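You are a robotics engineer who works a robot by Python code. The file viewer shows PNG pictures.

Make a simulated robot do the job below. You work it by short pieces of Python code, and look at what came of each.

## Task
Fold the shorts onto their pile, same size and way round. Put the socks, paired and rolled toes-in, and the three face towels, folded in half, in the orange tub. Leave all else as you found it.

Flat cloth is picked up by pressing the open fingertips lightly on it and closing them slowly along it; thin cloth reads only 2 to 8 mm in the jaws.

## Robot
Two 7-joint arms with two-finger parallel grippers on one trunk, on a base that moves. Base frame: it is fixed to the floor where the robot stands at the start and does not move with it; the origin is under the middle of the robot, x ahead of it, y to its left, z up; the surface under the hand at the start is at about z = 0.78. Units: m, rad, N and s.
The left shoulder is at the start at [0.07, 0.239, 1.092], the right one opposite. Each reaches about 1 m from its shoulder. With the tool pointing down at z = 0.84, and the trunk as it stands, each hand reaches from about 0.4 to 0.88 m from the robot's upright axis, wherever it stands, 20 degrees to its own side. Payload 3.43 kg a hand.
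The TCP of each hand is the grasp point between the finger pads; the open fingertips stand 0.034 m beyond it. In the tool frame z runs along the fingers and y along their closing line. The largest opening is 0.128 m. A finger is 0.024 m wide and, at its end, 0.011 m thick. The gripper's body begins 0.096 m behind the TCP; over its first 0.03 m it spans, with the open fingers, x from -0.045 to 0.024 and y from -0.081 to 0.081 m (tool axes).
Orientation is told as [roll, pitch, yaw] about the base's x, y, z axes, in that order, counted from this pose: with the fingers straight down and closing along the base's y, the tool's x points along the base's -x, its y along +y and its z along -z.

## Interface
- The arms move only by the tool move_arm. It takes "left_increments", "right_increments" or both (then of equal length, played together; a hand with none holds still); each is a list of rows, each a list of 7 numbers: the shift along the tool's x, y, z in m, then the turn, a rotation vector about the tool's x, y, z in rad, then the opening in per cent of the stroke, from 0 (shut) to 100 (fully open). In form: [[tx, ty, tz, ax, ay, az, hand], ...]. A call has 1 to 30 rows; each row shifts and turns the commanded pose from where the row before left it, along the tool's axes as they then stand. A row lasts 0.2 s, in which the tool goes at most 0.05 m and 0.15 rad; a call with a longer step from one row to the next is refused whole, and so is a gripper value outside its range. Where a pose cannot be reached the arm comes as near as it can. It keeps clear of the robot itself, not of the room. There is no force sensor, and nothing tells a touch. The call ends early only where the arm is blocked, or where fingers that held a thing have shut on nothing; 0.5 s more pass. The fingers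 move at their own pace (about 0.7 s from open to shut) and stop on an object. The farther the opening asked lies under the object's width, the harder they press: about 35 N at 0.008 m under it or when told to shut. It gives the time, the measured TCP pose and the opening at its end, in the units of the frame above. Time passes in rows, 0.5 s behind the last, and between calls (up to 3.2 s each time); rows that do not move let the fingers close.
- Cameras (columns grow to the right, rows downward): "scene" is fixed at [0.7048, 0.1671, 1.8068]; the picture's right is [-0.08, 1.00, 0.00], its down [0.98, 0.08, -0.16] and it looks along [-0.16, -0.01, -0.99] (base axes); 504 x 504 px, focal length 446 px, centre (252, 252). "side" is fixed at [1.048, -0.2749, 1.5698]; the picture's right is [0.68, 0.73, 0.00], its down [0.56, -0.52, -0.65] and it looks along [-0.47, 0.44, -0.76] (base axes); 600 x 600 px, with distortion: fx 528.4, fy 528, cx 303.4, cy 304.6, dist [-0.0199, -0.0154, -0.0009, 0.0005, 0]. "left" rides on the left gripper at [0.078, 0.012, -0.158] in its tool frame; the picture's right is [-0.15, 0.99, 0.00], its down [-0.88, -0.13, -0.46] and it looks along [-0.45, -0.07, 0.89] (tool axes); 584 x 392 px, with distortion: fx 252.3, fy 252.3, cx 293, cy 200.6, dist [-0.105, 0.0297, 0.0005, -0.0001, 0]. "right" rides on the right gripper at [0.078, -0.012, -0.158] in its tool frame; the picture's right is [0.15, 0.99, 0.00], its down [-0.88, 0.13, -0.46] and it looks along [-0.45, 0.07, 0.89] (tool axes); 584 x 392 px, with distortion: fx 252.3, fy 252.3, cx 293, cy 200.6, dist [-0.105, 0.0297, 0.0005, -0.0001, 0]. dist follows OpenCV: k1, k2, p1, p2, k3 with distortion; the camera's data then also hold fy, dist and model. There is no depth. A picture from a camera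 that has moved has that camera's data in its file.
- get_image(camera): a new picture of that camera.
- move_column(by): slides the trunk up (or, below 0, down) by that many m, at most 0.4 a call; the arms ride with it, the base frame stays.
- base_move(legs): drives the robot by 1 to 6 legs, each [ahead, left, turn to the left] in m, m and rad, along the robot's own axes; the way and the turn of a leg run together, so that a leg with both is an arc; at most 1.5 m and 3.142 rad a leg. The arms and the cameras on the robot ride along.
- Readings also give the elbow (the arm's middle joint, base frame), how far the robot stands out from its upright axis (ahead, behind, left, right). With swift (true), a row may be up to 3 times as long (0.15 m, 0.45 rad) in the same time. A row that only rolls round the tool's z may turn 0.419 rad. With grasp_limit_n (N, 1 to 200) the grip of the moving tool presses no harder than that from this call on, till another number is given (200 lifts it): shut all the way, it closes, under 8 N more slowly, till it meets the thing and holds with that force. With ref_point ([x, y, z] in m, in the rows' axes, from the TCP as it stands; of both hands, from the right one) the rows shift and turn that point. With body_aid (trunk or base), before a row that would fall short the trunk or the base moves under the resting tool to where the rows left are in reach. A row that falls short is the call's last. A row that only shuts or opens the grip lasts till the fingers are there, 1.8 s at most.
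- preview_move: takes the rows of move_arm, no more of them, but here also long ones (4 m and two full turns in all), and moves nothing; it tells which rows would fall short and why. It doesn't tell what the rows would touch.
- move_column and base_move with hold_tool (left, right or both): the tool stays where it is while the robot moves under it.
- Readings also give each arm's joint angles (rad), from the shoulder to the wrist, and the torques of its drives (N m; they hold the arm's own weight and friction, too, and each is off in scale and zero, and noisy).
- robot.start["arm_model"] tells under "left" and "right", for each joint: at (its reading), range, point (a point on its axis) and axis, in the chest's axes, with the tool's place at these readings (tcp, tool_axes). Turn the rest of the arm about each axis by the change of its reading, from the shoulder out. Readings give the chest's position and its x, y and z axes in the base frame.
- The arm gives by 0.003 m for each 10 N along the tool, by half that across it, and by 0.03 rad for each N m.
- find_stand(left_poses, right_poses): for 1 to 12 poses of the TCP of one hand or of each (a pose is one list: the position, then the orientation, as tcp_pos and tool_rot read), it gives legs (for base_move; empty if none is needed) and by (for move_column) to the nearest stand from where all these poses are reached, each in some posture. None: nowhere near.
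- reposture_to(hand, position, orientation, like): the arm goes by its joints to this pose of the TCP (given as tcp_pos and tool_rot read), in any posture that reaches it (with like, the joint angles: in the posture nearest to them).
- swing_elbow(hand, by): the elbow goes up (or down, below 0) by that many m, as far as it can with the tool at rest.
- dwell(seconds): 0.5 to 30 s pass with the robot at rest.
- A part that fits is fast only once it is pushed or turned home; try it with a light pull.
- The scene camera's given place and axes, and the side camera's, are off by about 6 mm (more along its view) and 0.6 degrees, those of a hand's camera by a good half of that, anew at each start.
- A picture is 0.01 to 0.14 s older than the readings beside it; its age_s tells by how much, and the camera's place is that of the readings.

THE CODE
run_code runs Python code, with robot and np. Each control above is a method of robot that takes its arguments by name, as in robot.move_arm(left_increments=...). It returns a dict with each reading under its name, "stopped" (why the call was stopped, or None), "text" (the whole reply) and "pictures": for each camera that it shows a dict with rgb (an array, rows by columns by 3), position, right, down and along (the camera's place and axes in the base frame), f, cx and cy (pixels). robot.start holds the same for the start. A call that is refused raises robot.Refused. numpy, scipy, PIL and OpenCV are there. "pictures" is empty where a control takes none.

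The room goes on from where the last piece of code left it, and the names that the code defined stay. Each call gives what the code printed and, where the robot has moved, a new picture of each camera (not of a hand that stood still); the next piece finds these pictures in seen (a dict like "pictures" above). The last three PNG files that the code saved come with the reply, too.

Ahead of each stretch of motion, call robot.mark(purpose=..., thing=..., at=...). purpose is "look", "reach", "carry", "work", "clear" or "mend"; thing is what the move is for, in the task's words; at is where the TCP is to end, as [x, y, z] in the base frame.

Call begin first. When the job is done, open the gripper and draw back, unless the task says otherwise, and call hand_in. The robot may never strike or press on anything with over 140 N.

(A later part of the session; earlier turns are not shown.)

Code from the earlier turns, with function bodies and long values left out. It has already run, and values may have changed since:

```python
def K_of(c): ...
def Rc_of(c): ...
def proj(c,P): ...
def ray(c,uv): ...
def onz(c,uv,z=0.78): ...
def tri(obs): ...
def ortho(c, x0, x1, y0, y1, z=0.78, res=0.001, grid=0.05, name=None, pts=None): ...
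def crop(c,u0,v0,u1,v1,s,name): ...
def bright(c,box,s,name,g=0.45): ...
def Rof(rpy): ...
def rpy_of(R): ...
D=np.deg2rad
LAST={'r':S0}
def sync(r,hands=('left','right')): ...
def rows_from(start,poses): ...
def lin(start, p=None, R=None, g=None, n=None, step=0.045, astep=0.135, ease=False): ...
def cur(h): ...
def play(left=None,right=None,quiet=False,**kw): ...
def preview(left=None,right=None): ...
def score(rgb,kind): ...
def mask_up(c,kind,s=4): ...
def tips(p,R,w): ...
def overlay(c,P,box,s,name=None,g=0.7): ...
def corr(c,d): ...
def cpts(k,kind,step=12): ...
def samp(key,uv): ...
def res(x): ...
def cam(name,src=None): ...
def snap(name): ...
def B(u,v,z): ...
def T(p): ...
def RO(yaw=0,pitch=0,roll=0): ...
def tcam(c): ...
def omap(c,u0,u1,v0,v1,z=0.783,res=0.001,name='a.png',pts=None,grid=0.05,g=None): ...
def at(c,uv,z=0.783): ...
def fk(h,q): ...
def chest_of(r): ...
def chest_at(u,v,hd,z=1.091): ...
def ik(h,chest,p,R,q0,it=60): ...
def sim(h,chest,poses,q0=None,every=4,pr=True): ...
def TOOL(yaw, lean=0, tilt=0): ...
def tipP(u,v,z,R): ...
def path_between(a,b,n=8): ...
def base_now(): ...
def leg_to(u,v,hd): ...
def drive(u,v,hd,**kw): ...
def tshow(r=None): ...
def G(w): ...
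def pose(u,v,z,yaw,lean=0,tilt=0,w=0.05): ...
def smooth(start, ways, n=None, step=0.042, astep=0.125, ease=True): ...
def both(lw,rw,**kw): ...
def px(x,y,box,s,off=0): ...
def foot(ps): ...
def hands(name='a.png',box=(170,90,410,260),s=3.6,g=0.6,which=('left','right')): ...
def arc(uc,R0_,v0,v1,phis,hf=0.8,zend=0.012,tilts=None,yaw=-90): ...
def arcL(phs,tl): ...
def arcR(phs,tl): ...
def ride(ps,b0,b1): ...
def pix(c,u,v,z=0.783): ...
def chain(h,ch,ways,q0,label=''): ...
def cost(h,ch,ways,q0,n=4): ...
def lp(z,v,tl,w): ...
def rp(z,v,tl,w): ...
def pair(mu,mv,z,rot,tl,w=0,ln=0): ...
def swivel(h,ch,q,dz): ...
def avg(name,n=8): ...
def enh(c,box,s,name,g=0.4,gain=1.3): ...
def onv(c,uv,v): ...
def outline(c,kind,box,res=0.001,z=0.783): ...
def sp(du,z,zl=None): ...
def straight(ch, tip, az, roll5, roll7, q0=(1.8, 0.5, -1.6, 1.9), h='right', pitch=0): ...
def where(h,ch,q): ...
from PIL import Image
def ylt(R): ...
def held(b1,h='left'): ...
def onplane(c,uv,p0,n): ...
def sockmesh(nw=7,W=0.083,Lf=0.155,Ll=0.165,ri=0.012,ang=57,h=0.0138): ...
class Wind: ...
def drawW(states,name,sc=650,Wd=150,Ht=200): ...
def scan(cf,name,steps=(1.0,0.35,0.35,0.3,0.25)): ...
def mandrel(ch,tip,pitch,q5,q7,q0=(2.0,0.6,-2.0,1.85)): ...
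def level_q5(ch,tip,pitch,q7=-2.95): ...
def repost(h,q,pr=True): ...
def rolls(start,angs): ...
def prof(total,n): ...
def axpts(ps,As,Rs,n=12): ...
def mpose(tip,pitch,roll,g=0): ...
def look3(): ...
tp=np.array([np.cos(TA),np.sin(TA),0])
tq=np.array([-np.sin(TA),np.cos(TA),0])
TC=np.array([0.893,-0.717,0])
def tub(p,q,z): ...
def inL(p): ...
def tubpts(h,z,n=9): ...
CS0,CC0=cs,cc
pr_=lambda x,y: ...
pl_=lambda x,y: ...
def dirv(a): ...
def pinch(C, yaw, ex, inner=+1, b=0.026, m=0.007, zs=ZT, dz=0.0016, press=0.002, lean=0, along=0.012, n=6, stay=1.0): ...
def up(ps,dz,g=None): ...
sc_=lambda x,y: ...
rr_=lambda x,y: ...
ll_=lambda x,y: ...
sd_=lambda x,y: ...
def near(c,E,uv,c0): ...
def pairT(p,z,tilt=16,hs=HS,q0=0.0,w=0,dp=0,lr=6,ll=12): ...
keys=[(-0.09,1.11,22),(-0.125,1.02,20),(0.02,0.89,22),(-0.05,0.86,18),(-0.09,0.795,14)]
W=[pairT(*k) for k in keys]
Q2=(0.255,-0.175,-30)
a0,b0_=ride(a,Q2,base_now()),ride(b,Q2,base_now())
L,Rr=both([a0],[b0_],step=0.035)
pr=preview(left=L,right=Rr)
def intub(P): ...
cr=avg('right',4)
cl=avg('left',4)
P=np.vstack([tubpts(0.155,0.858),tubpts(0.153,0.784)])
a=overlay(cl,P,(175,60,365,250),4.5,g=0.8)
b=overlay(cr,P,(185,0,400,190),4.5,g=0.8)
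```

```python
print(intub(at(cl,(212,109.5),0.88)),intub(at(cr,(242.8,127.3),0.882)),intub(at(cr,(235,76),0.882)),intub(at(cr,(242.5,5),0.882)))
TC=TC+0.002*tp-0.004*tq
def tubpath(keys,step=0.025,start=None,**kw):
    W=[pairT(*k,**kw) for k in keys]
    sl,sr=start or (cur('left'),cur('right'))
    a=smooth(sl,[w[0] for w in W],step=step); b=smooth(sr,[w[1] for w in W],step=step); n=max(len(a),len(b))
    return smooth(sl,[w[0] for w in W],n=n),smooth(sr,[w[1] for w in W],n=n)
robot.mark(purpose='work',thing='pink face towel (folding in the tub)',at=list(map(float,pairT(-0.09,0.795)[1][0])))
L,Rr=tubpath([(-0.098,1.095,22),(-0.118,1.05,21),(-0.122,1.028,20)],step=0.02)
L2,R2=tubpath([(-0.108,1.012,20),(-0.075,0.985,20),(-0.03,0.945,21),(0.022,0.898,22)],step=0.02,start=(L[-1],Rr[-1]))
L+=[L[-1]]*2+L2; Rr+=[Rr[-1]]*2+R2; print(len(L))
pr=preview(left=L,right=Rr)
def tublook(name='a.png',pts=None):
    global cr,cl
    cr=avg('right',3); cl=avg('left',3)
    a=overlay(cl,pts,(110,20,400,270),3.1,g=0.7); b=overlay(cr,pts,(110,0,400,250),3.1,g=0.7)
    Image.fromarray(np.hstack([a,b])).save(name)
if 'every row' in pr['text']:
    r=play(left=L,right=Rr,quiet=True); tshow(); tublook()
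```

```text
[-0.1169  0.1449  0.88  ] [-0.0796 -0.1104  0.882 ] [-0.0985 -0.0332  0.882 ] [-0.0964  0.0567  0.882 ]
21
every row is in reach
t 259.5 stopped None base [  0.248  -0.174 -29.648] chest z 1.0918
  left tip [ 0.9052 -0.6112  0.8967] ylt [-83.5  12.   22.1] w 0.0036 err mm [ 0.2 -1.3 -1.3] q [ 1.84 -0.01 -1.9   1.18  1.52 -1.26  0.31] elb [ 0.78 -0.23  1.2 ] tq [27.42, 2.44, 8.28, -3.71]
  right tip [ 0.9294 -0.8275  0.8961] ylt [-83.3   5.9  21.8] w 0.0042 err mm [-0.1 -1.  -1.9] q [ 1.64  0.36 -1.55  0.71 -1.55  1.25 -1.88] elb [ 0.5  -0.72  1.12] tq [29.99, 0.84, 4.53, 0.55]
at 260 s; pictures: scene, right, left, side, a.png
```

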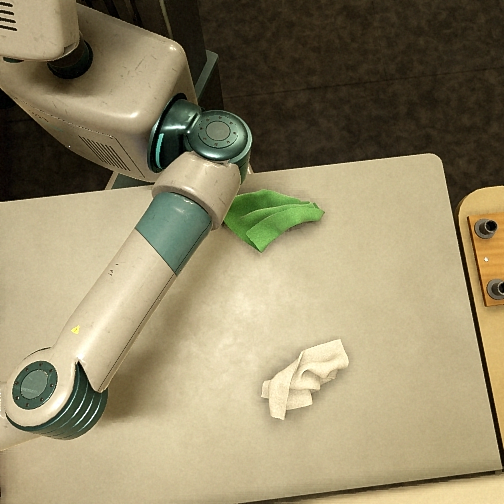

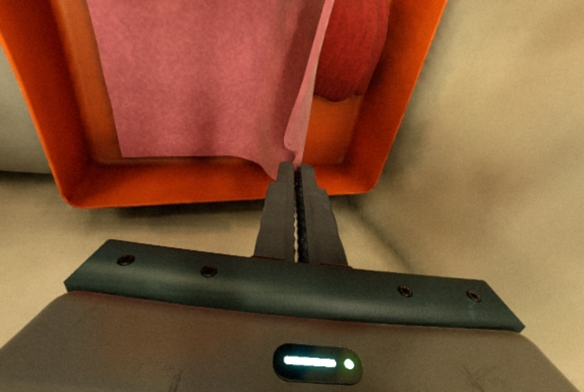

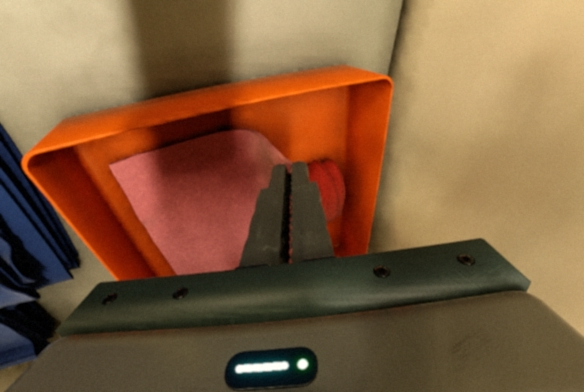

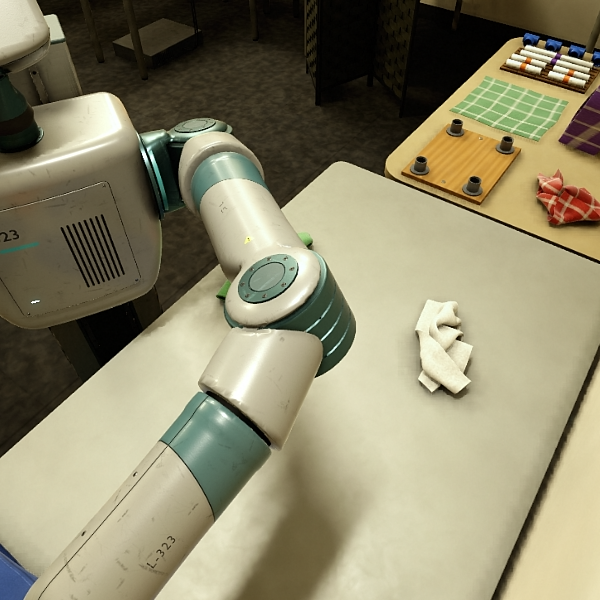

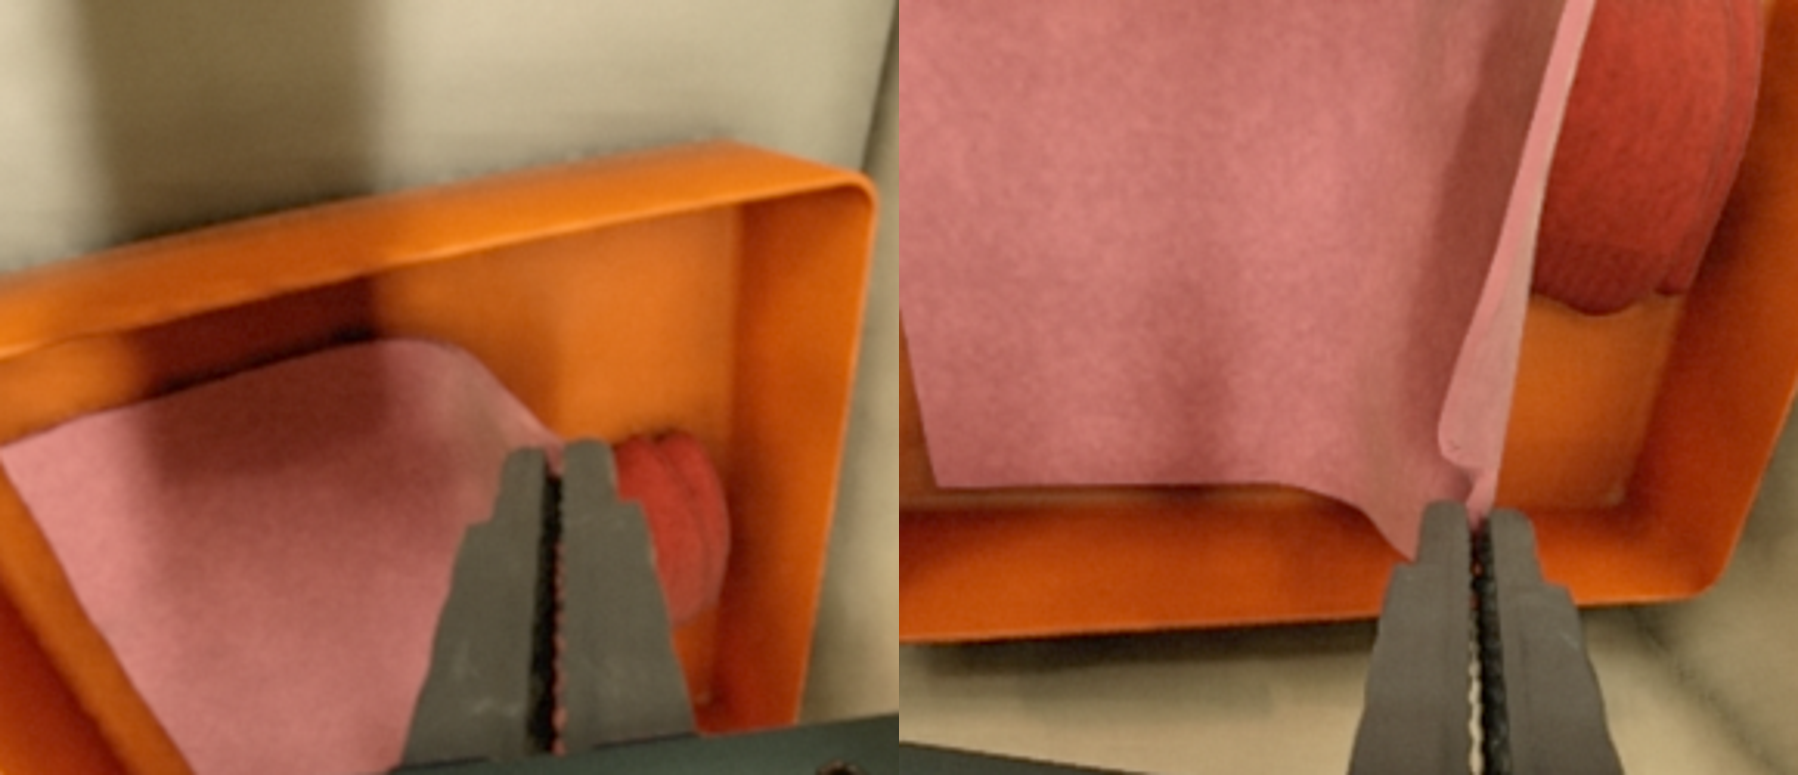

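```python
a=overlay(cl,None,(90,130,190,210),8,g=0.7); b=overlay(cr,None,(90,110,190,190),8,g=0.7)
Image.fromarray(np.hstack([a,b])).save('a.png')
print('L corner',intub(at(cl,(108.5,164),0.787)),'side',intub(at(cl,(200,136),0.787)),'edge',intub(at(cl,(172,270),0.787)))
print('R corner',intub(at(cr,(121.5,156.5),0.787)),'side',intub(at(cr,(220,156),0.787)),'edge',intub(at(cr,(90,2),0.787)))
print('socks',intub(at(cr,(315,93),0.80)))
```

```text
L corner [-0.131   0.1123  0.787 ] side [-0.0358  0.1166  0.787 ] edge [-0.1302 -0.0623  0.787 ]
R corner [-0.1236 -0.1432  0.787 ] side [-0.0223 -0.1423  0.787 ] edge [-0.1277 -0.0123  0.787 ]
socks [ 0.0743 -0.0585  0.8   ]
at 260 s; pictures: a.png
```

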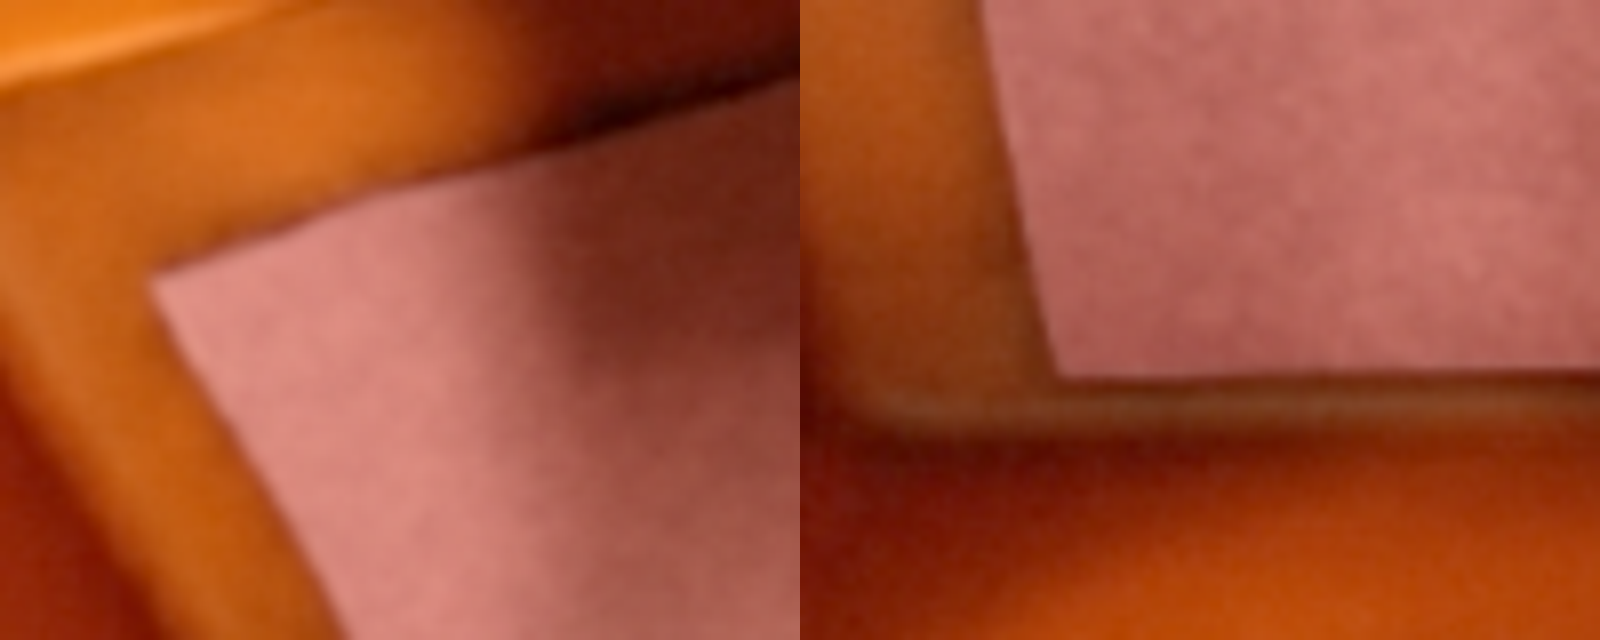

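```python
def pairQ(p,z,tilt,hs,q0,dp=0,w=0): return pairT(p,z,tilt,hs=hs,q0=q0,dp=dp,w=w)
def tubpath2(keys,step=0.02,start=None):
    W=[pairQ(*k) for k in keys]
    sl,sr=start or (cur('left'),cur('right'))
    a=smooth(sl,[w[0] for w in W],step=step); b=smooth(sr,[w[1] for w in W],step=step); n=max(len(a),len(b))
    return smooth(sl,[w[0] for w in W],n=n),smooth(sr,[w[1] for w in W],n=n)
L,Rr=tubpath2([(-0.015,0.890,20,0.109,-0.002,0),(-0.055,0.869,17,0.108,-0.004,-0.001),(-0.088,0.839,14,0.107,-0.006,-0.002),(-0.107,0.812,12,0.1065,-0.0075,-0.003)],step=0.018)
pr=preview(left=L,right=Rr)
if 'every row' in pr['text']:
    r=play(left=L,right=Rr,quiet=True); tshow(); tublook()
```

```text
every row is in reach
t 262.2 stopped None base [  0.248  -0.174 -29.648] chest z 1.0917
  left tip [ 0.775  -0.6357  0.8115] ylt [-83.3  12.   12.1] w 0.0035 err mm [ 0.  -0.9 -0.5] q [ 1.75 -0.08 -1.9   1.32  1.54 -1.19  0.52] elb [ 0.77 -0.26  1.16] tq [25.4, 2.0, 9.03, -3.18]
  right tip [ 0.804  -0.8461  0.81  ] ylt [-83.4   5.6  12. ] w 0.0042 err mm [-1.  -0.6 -2. ] q [ 1.59  0.63 -1.66  1.15 -1.6   1.28 -1.68] elb [ 0.41 -0.79  1.1 ] tq [27.04, 0.96, 6.1, -0.47]
at 262 s; pictures: scene, right, left, side, a.png
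```

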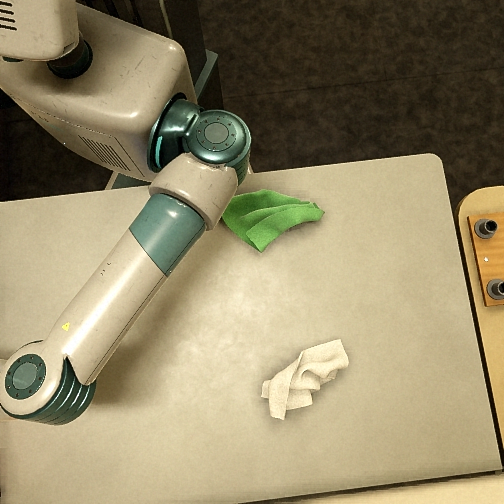

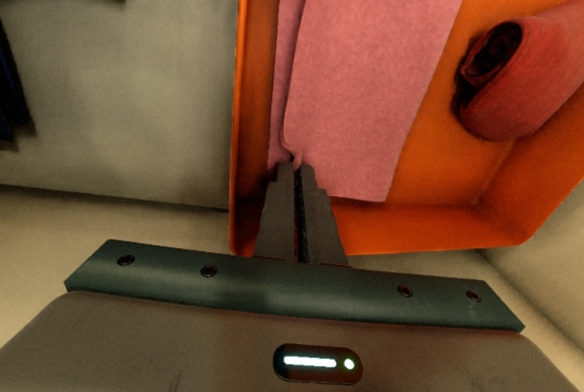

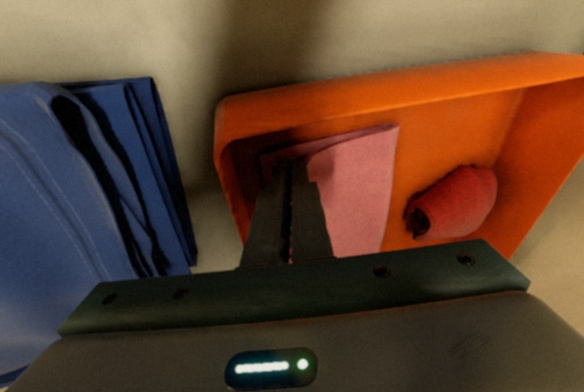

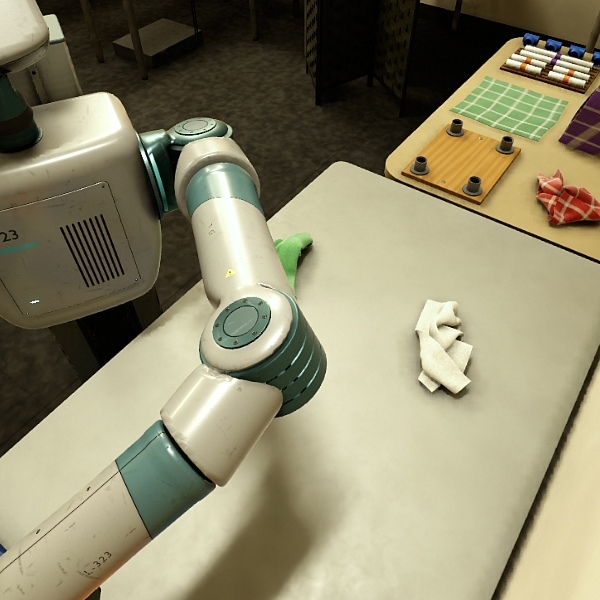

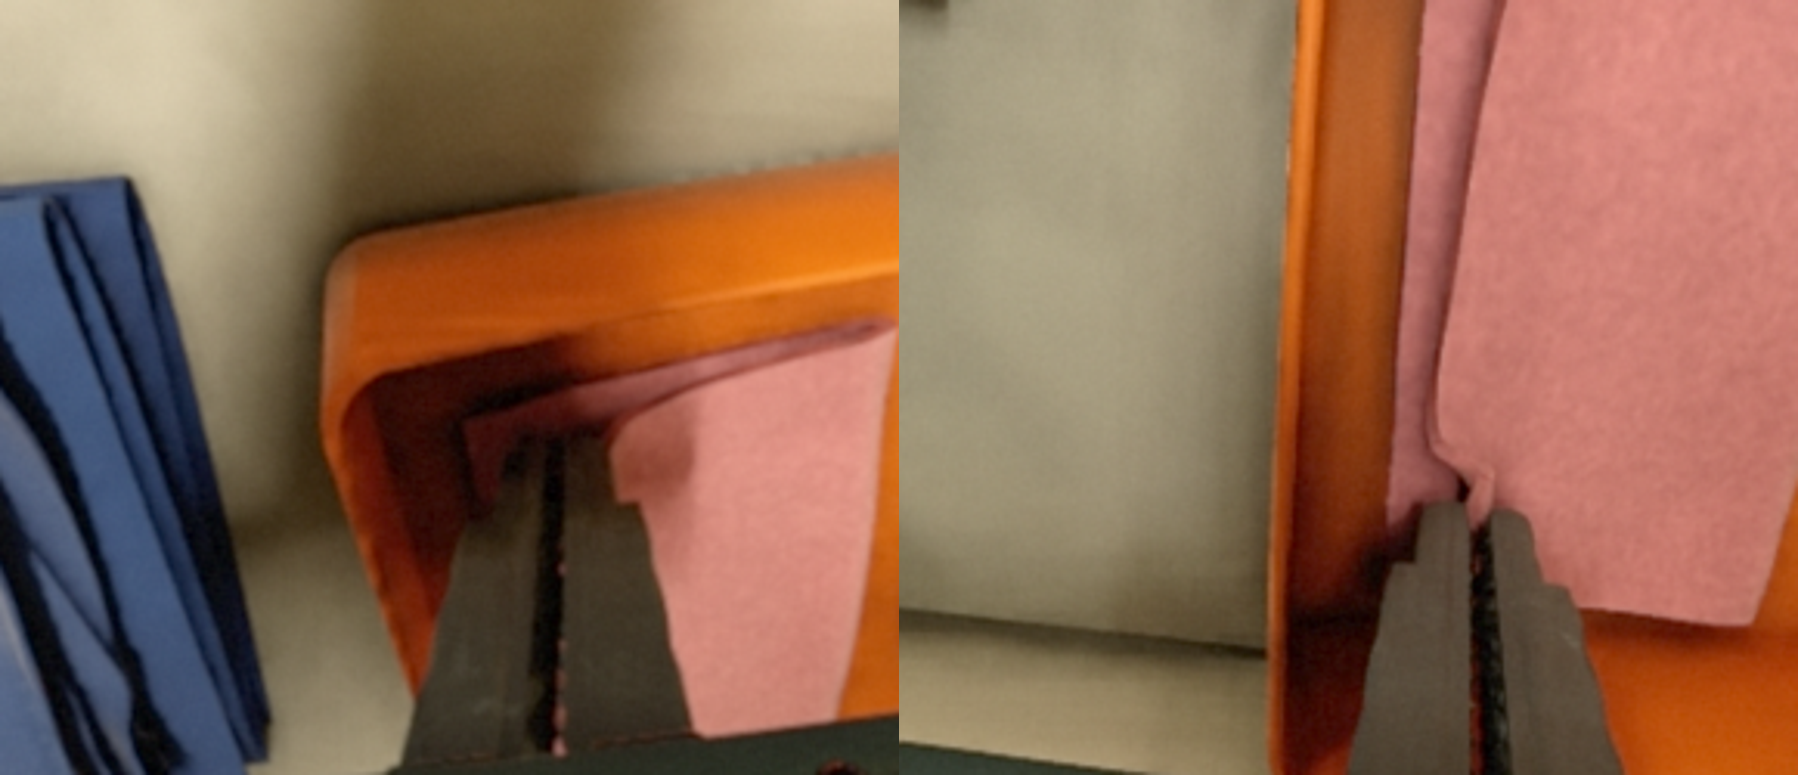

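```python
rp=lambda x,y:px(x,y,(110,0),3.1,899); lp=lambda x,y:px(x,y,(110,20),3.1)
for z in (0.795,0.808): print(z,'upper',[intub(at(cr,rp(*x),z)) for x in [(1505,2),(1472,150),(1450,300),(1437,430)]])
print('lower',[intub(at(cr,rp(*x),0.787)) for x in [(1424,2),(1408,250),(1388,520)]])
print('fold',[intub(at(cr,rp(*x),0.790)) for x in [(1752,624),(1796,480)]],intub(at(cr,(462,2),0.79)),[intub(at(cl,lp(*x),0.790)) for x in [(895,325),(838,715)]])
overlay(cr,None,(250,0,340,190),5,'a.png',g=0.8)
```

```text
0.795 upper [array([-0.1153,  0.0065,  0.795 ]), array([-0.1174, -0.022 ,  0.795 ]), array([-0.1172, -0.0548,  0.795 ]), array([-0.1154, -0.0877,  0.795 ])]
0.808 upper [array([-0.1182,  0.0049,  0.808 ]), array([-0.1202, -0.0219,  0.808 ]), array([-0.1199, -0.0524,  0.808 ]), array([-0.1183, -0.0831,  0.808 ])]
lower [array([-0.1309,  0.0044,  0.787 ]), array([-0.1275, -0.046 ,  0.787 ]), array([-0.1238, -0.1185,  0.787 ])]
fold [array([ 0.0071, -0.148 ,  0.79  ]), array([ 0.0011, -0.0938,  0.79  ])] [0.0043 0.0321 0.79  ] [array([-0.0009,  0.1145,  0.79  ]), array([ 0.0025, -0.0642,  0.79  ])]
at 262 s; pictures: a.png
```

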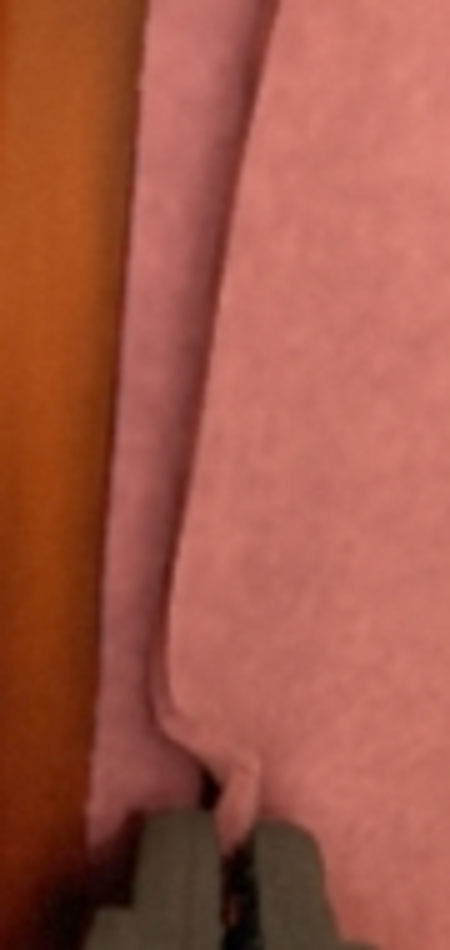

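```python
def release(p,z,tilt,hs,q0,dp,lift=0.12):
    A=pairQ(p,z,tilt,hs,q0,dp)
    out=[]
    for i,h in enumerate(('left','right')):
        tr=lin(cur(h),*A[i],n=3)
        o=(A[i][0]+A[i][1][:,1]*0.008+np.array([0,0,0.001]),A[i][1],G(0.022))
        tr+=lin((A[i][0],A[i][1],G(0.004)),*o,n=3)+[o]
        u1=pairQ(p+0.012,z+0.035,tilt+1,hs,q0,dp,w=0.028)[i]; u2=pairQ(p+0.03,z+lift,tilt+5,hs,q0+0.02,0,w=0.05)[i]
        tr+=smooth(o,[u1,u2],n=7); out.append(tr)
    return out
L,Rr=release(-0.109,0.797,12,0.1065,-0.0075,-0.004)
robot.mark(purpose='clear',thing='pink face towel',at=list(map(float,Rr[-1][0])))
pr=preview(left=L,right=Rr)
if 'every row' in pr['text']:
    r=play(left=L,right=Rr,quiet=True); tshow(); tublook()
```

```text
every row is in reach
t 265.6 stopped None base [  0.248  -0.174 -29.648] chest z 1.0914
  left tip [ 0.8037 -0.6133  0.9161] ylt [-83.4  11.8  16.8] w 0.0486 err mm [ 0.3 -1.9 -0.8] q [ 1.91 -0.02 -1.85  1.36  1.6  -1.31  0.47] elb [ 0.77 -0.23  1.23] tq [25.74, 3.91, 9.17, -4.07]
  right tip [ 0.8266 -0.8239  0.9148] ylt [-83.5   5.7  16.9] w 0.0484 err mm [-0.9 -0.9 -2.1] q [ 1.71  0.62 -1.6   1.18 -1.57  1.36 -1.64] elb [ 0.4  -0.79  1.14] tq [27.56, -0.02, 6.88, -0.12]
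at 266 s; pictures: scene, right, left, side, a.png
```

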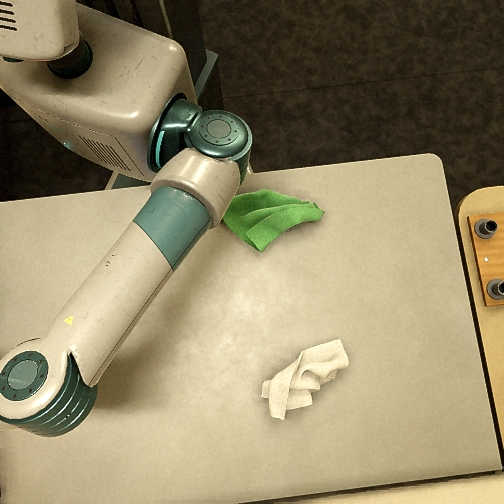

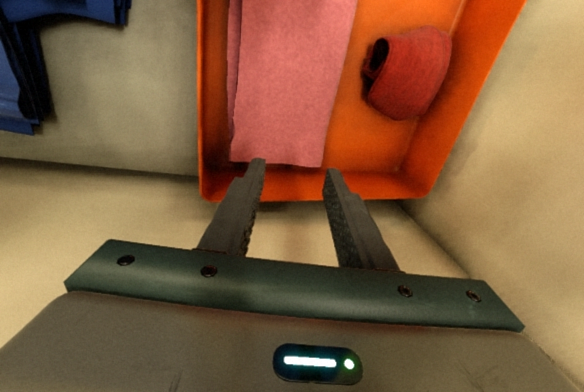

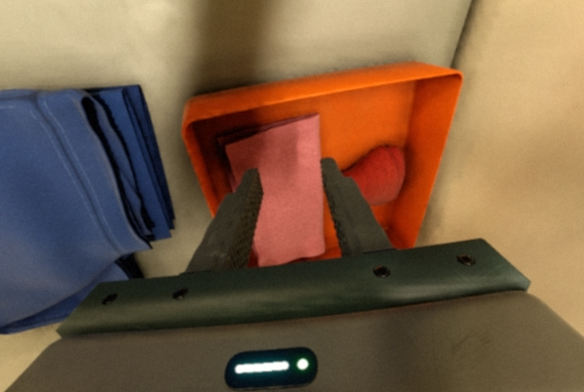

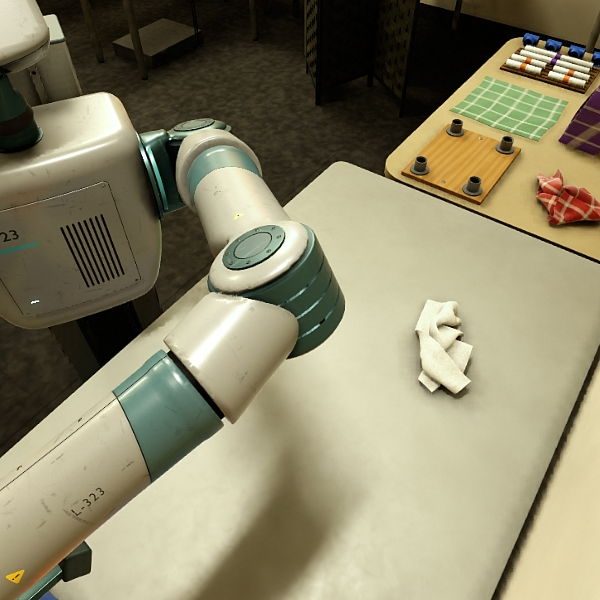

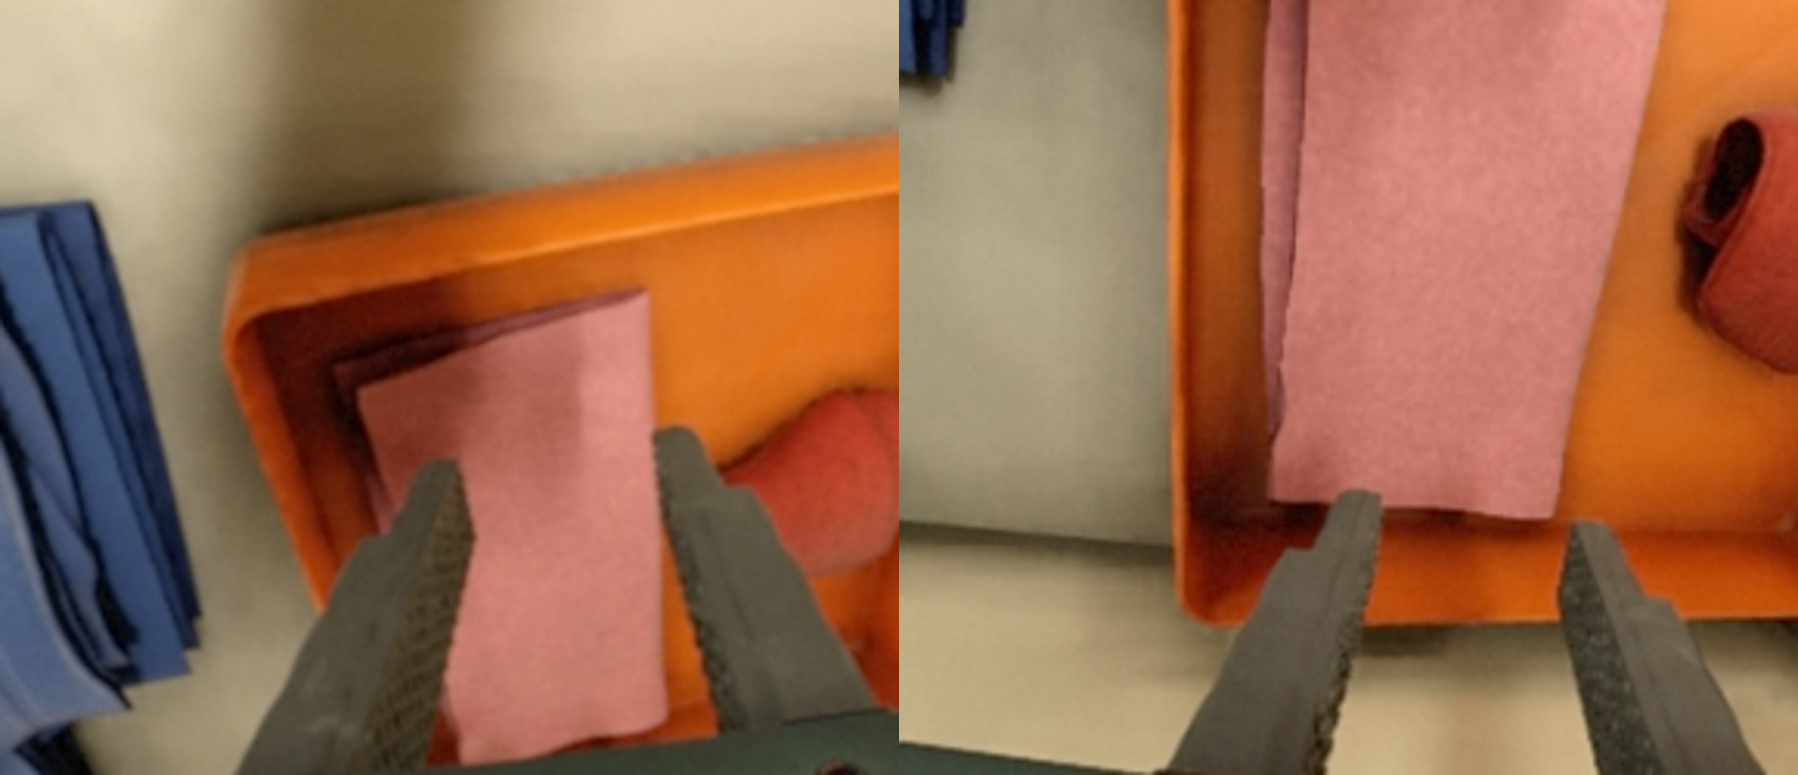

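```python
cs=avg('side',12); cc=avg('scene',12)
wc=lambda x,y:px(x,y,(250,328),7); ws=lambda x,y:px(x,y,(400,290),6.364,770)
for nm,a,b in [('W1',(635,78),(950,60)),('turn',(370,160),(868,255)),('W2',(240,643),(1221,581)),('W2fold',(146,612),(1127,658)),('W3',(437,530),(1235,356)),('W4',(80,485),(972,651)),('W4b',(98,373),(886,565)),('edge mid',(278,390),(1060,392))]:
    p,e=tri([(CC0,wc(*a)),(CS0,ws(*b))]); print(nm,T(p).round(4),e)
gc=lambda x,y:px(x,y,(210,180),8); gs=lambda x,y:px(x,y,(205,220),8)
for nm,a,b in [('G1',(290,425),(493,600)),('Gfold',(402,568),(730,622)),('G3',(57,180),(90,607))]:
    p,e=tri([(CC0,gc(*a)),(cs,gs(*b))]); print(nm,T(p).round(4),e)
a=overlay(cs,None,(210,222,325,315),8,g=1.1); b=overlay(cc,None,(270,185,335,240),13.53,g=1.1)
h=min(a.height,b.height); Image.fromarray(np.hstack([np.array(a)[:h],np.array(b)[:h]])).save('a.png')
```

```text
W1 [0.7771 0.2152 0.7847] [0.0001, 0.0001]
turn [0.7927 0.1279 0.7896] [0.0004, 0.0004]
W2 [0.9262 0.0673 0.812 ] [0.0007, 0.0007]
W2fold [0.9157 0.0403 0.7993] [0.0016, 0.0016]
W3 [0.8996 0.1296 0.8222] [0.0001, 0.0001]
W4 [0.879  0.0252 0.7883] [0.0006, 0.0006]
W4b [0.847  0.0351 0.7894] [0.0002, 0.0002]
edge mid [0.8598 0.09   0.8193] [0.0057, 0.0057]
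G1 [0.5154 0.0337 0.7932] [0.0007, 0.0007]
Gfold [0.5627 0.0622 0.7907] [0.0025, 0.0025]
G3 [ 0.4356 -0.0251  0.7923] [0.0006, 0.0006]
at 266 s; pictures: a.png
```

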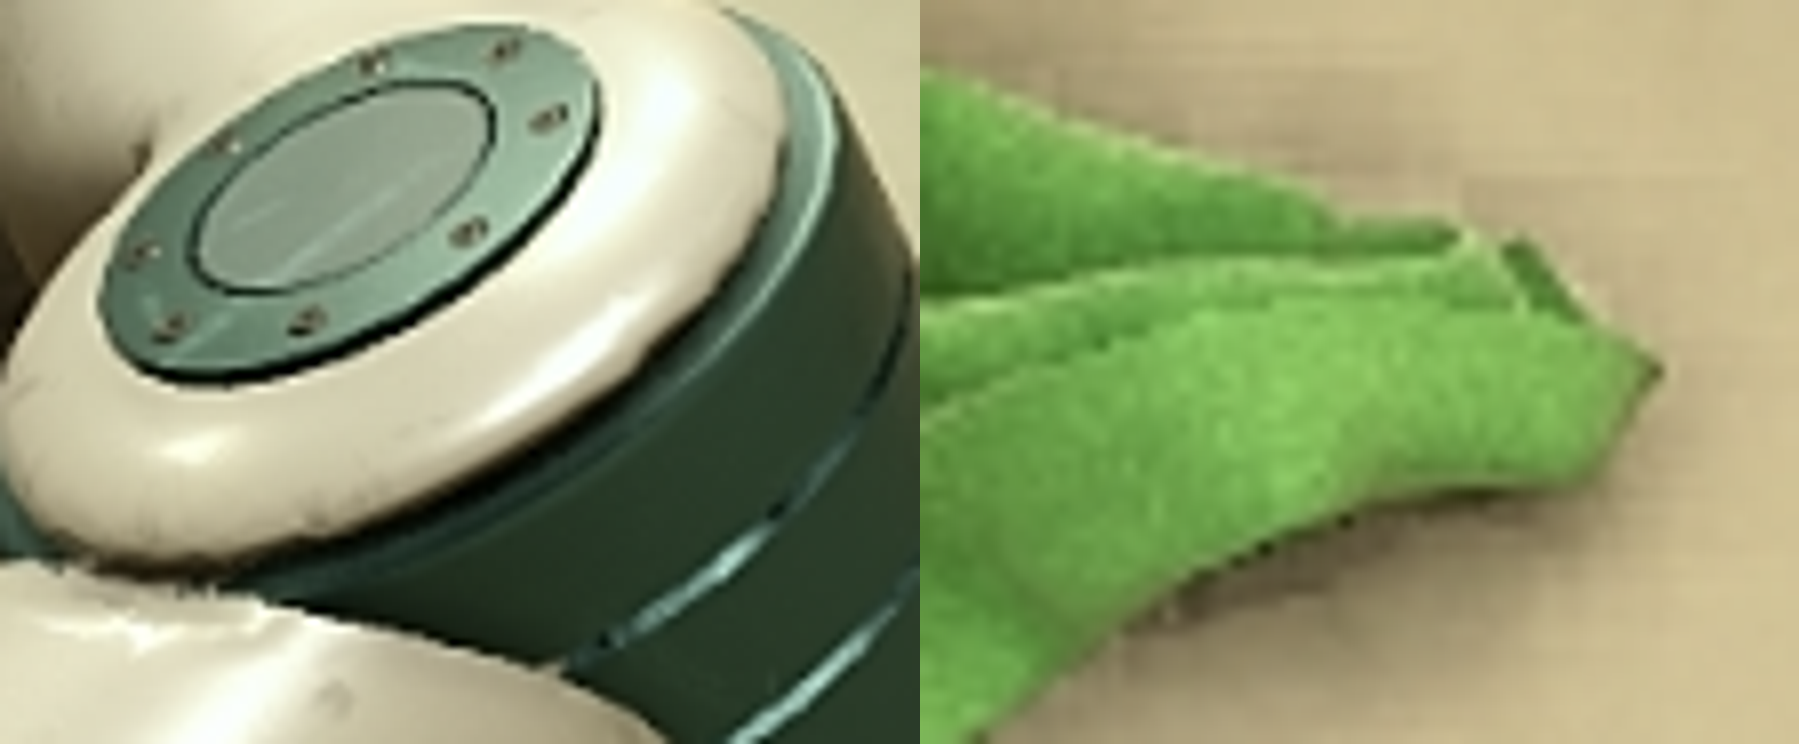

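```python
W1=np.array([0.7771,0.2152,0.7847]); W2=np.array([0.9262,0.0673,0.812])
PW=(0.17,-0.12,28)
HL=pose(0.785,0.215,0.905,-80,8,8,0.033); HR=pose(0.905,0.05,0.915,-15,8,2,0.036)
robot.mark(purpose='reach',thing='white face towel',at=list(map(float,B(*W2))))
L,Rr=both([ride(HL,PW,base_now())],[ride(HR,PW,base_now())])
L=[up(x,0.015*np.sin(np.pi*(i+1)/len(L))) for i,x in enumerate(L)]
print([round(float(np.linalg.norm(l[0]-r_[0])),3) for l,r_ in zip(L,Rr)])
pr=preview(left=L,right=Rr)
if 'every row' in pr['text']:
    r=play(left=L,right=Rr,quiet=True); r=drive(*PW); tshow(); hands('a.png',box=(170,50,430,250),s=3.4,g=1.2)
```

```text
[0.214, 0.211, 0.209, 0.207, 0.205, 0.205, 0.205, 0.206, 0.207, 0.208]
every row is in reach
base [ 0.177 -0.116 28.106] stopped None
t 271.7 stopped None base [ 0.177 -0.116 28.106] chest z 1.0917
  left tip [0.7906 0.2085 0.904 ] ylt [-80.1   8.    7.9] w 0.0335 err mm [0. 0. 0.] q [ 1.78  0.29 -1.7   1.39  1.78 -1.34 -0.79] elb [0.45 0.4  1.18] tq [27.25, 0.73, 9.71, -1.82]
  right tip [0.9103 0.0427 0.9127] ylt [-15.1   7.9   2. ] w 0.0384 err mm [0. 0. 0.] q [ 1.78  0.52 -1.68  1.43 -1.53  1.57 -1.5 ] elb [ 0.77 -0.28  1.17] tq [27.02, -0.29, 7.12, -0.76]
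at 272 s; pictures: scene, right, left, side, a.png
```

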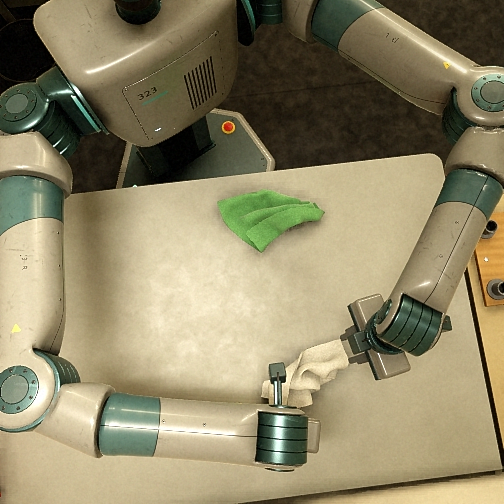

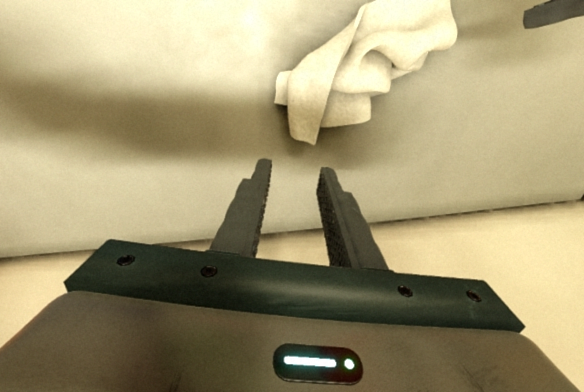

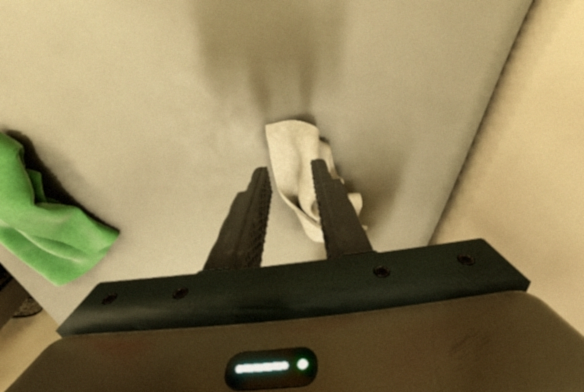

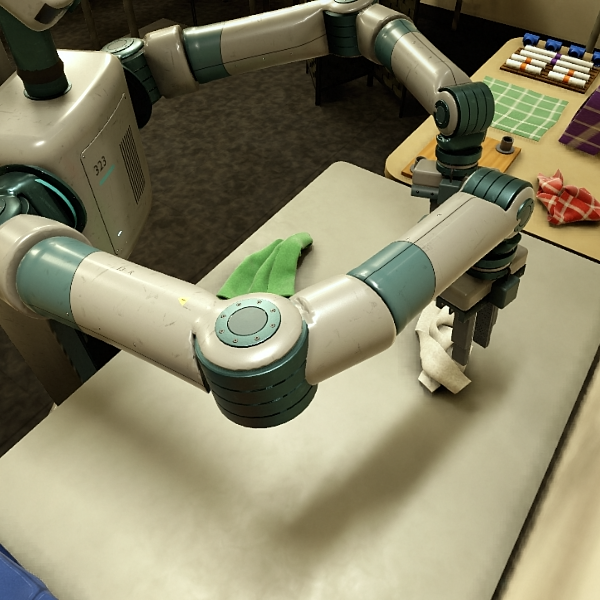

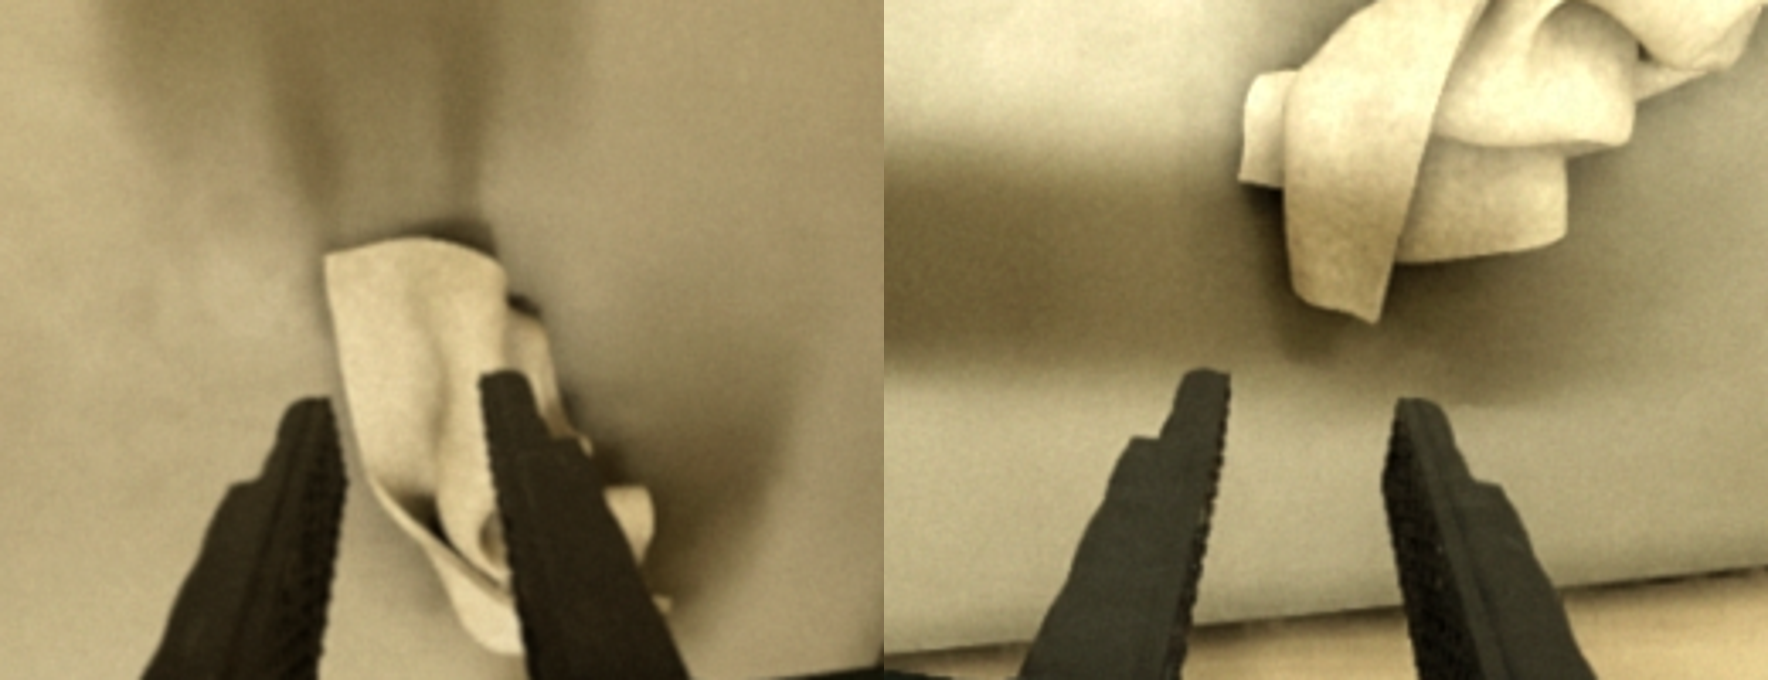

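```python
cr=avg('right',3); cl=avg('left',3)
rp=lambda x,y:px(x,y,(170,50),3.4,884); lp=lambda x,y:px(x,y,(170,50),3.4)
p,e=tri([(cr,rp(1376,323)),(CC0,wc(240,643)),(CS0,ws(1221,581))]); W2=T(p); print(W2.round(4),e,at(cr,rp(1376,323),W2[2]),at(cr,rp(1395,262),0.814))
W1n=at(cl,lp(325,256),0.7847)[0]; print(W1n,at(cl,lp(345,400),0.785))
def pinch_top(C,yaw,ex,inner,b,m,zi,rise=0.003,along=0.012,n=6,tmax=8):
    nn=dirv(yaw+90)*inner; e=dirv(yaw+180)*ex; out=[]
    for w in np.linspace(b+m,0.003,n+1):
        t=min(tmax,np.rad2deg(np.arcsin(min(1,rise/w)))); c=np.array([C[0],C[1],0])+e*along+nn*(b-w/2)
        out.append(pose(c[0],c[1],zi+(w/2+0.0055)*np.sin(D(t)),yaw,0,-t*inner,w))
    last=(out[-1][0],out[-1][1],0)
    return out[0],out[1:]+[last,last]
dR,clR=pinch_top(W2,-15,+1,-1,0.021,0.011,0.7838,along=0.007)
dL,clL=pinch(W1n,-80,-1,b=0.023)
L,Rr=both([up(dL,0.03),dL],[up(dR,0.045),dR],step=0.02)
L+=[dL]+clL; Rr+=[dR]+clR
L+=lin(clL[-1],*up(clL[-1],0.035),n=4); Rr+=lin(clR[-1],*up(clR[-1],0.05),n=4)
pr=preview(left=L,right=Rr)
if 'every row' in pr['text']:
    r=play(left=L,right=Rr,quiet=True,grasp_limit_n=18); tshow(); hands('a.png',box=(190,70,410,230),s=4,g=1.1)
```

```text
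[0.9265 0.0673 0.8127] [0.0008, 0.0003, 0.0011] [[0.9273 0.0677 0.8127]] [[0.9056 0.0754 0.814 ]]
[0.7781 0.2152 0.7847] [[0.7846 0.159  0.785 ]]
every row is in reach
t 277.0 stopped None base [ 0.177 -0.116 28.106] chest z 1.0925
  left tip [0.8014 0.207  0.815 ] ylt [-79.9   0.1   6.5] w 0.0036 err mm [ 0.1 -0.  -0. ] q [ 1.69  0.19 -1.79  1.33  1.65 -1.33 -0.75] elb [0.48 0.37 1.14] tq [27.78, 0.83, 9.71, -2.07]
  right tip [0.914  0.0499 0.8347] ylt [-14.8   0.1   7.8] w 0.0029 err mm [-0.7 -0.3 -0. ] q [ 1.63  0.58 -1.63  1.4  -1.52  1.41 -1.58] elb [ 0.78 -0.3   1.11] tq [27.0, -0.05, 7.55, -0.49]
at 277 s; pictures: scene, right, left, side, a.png
```

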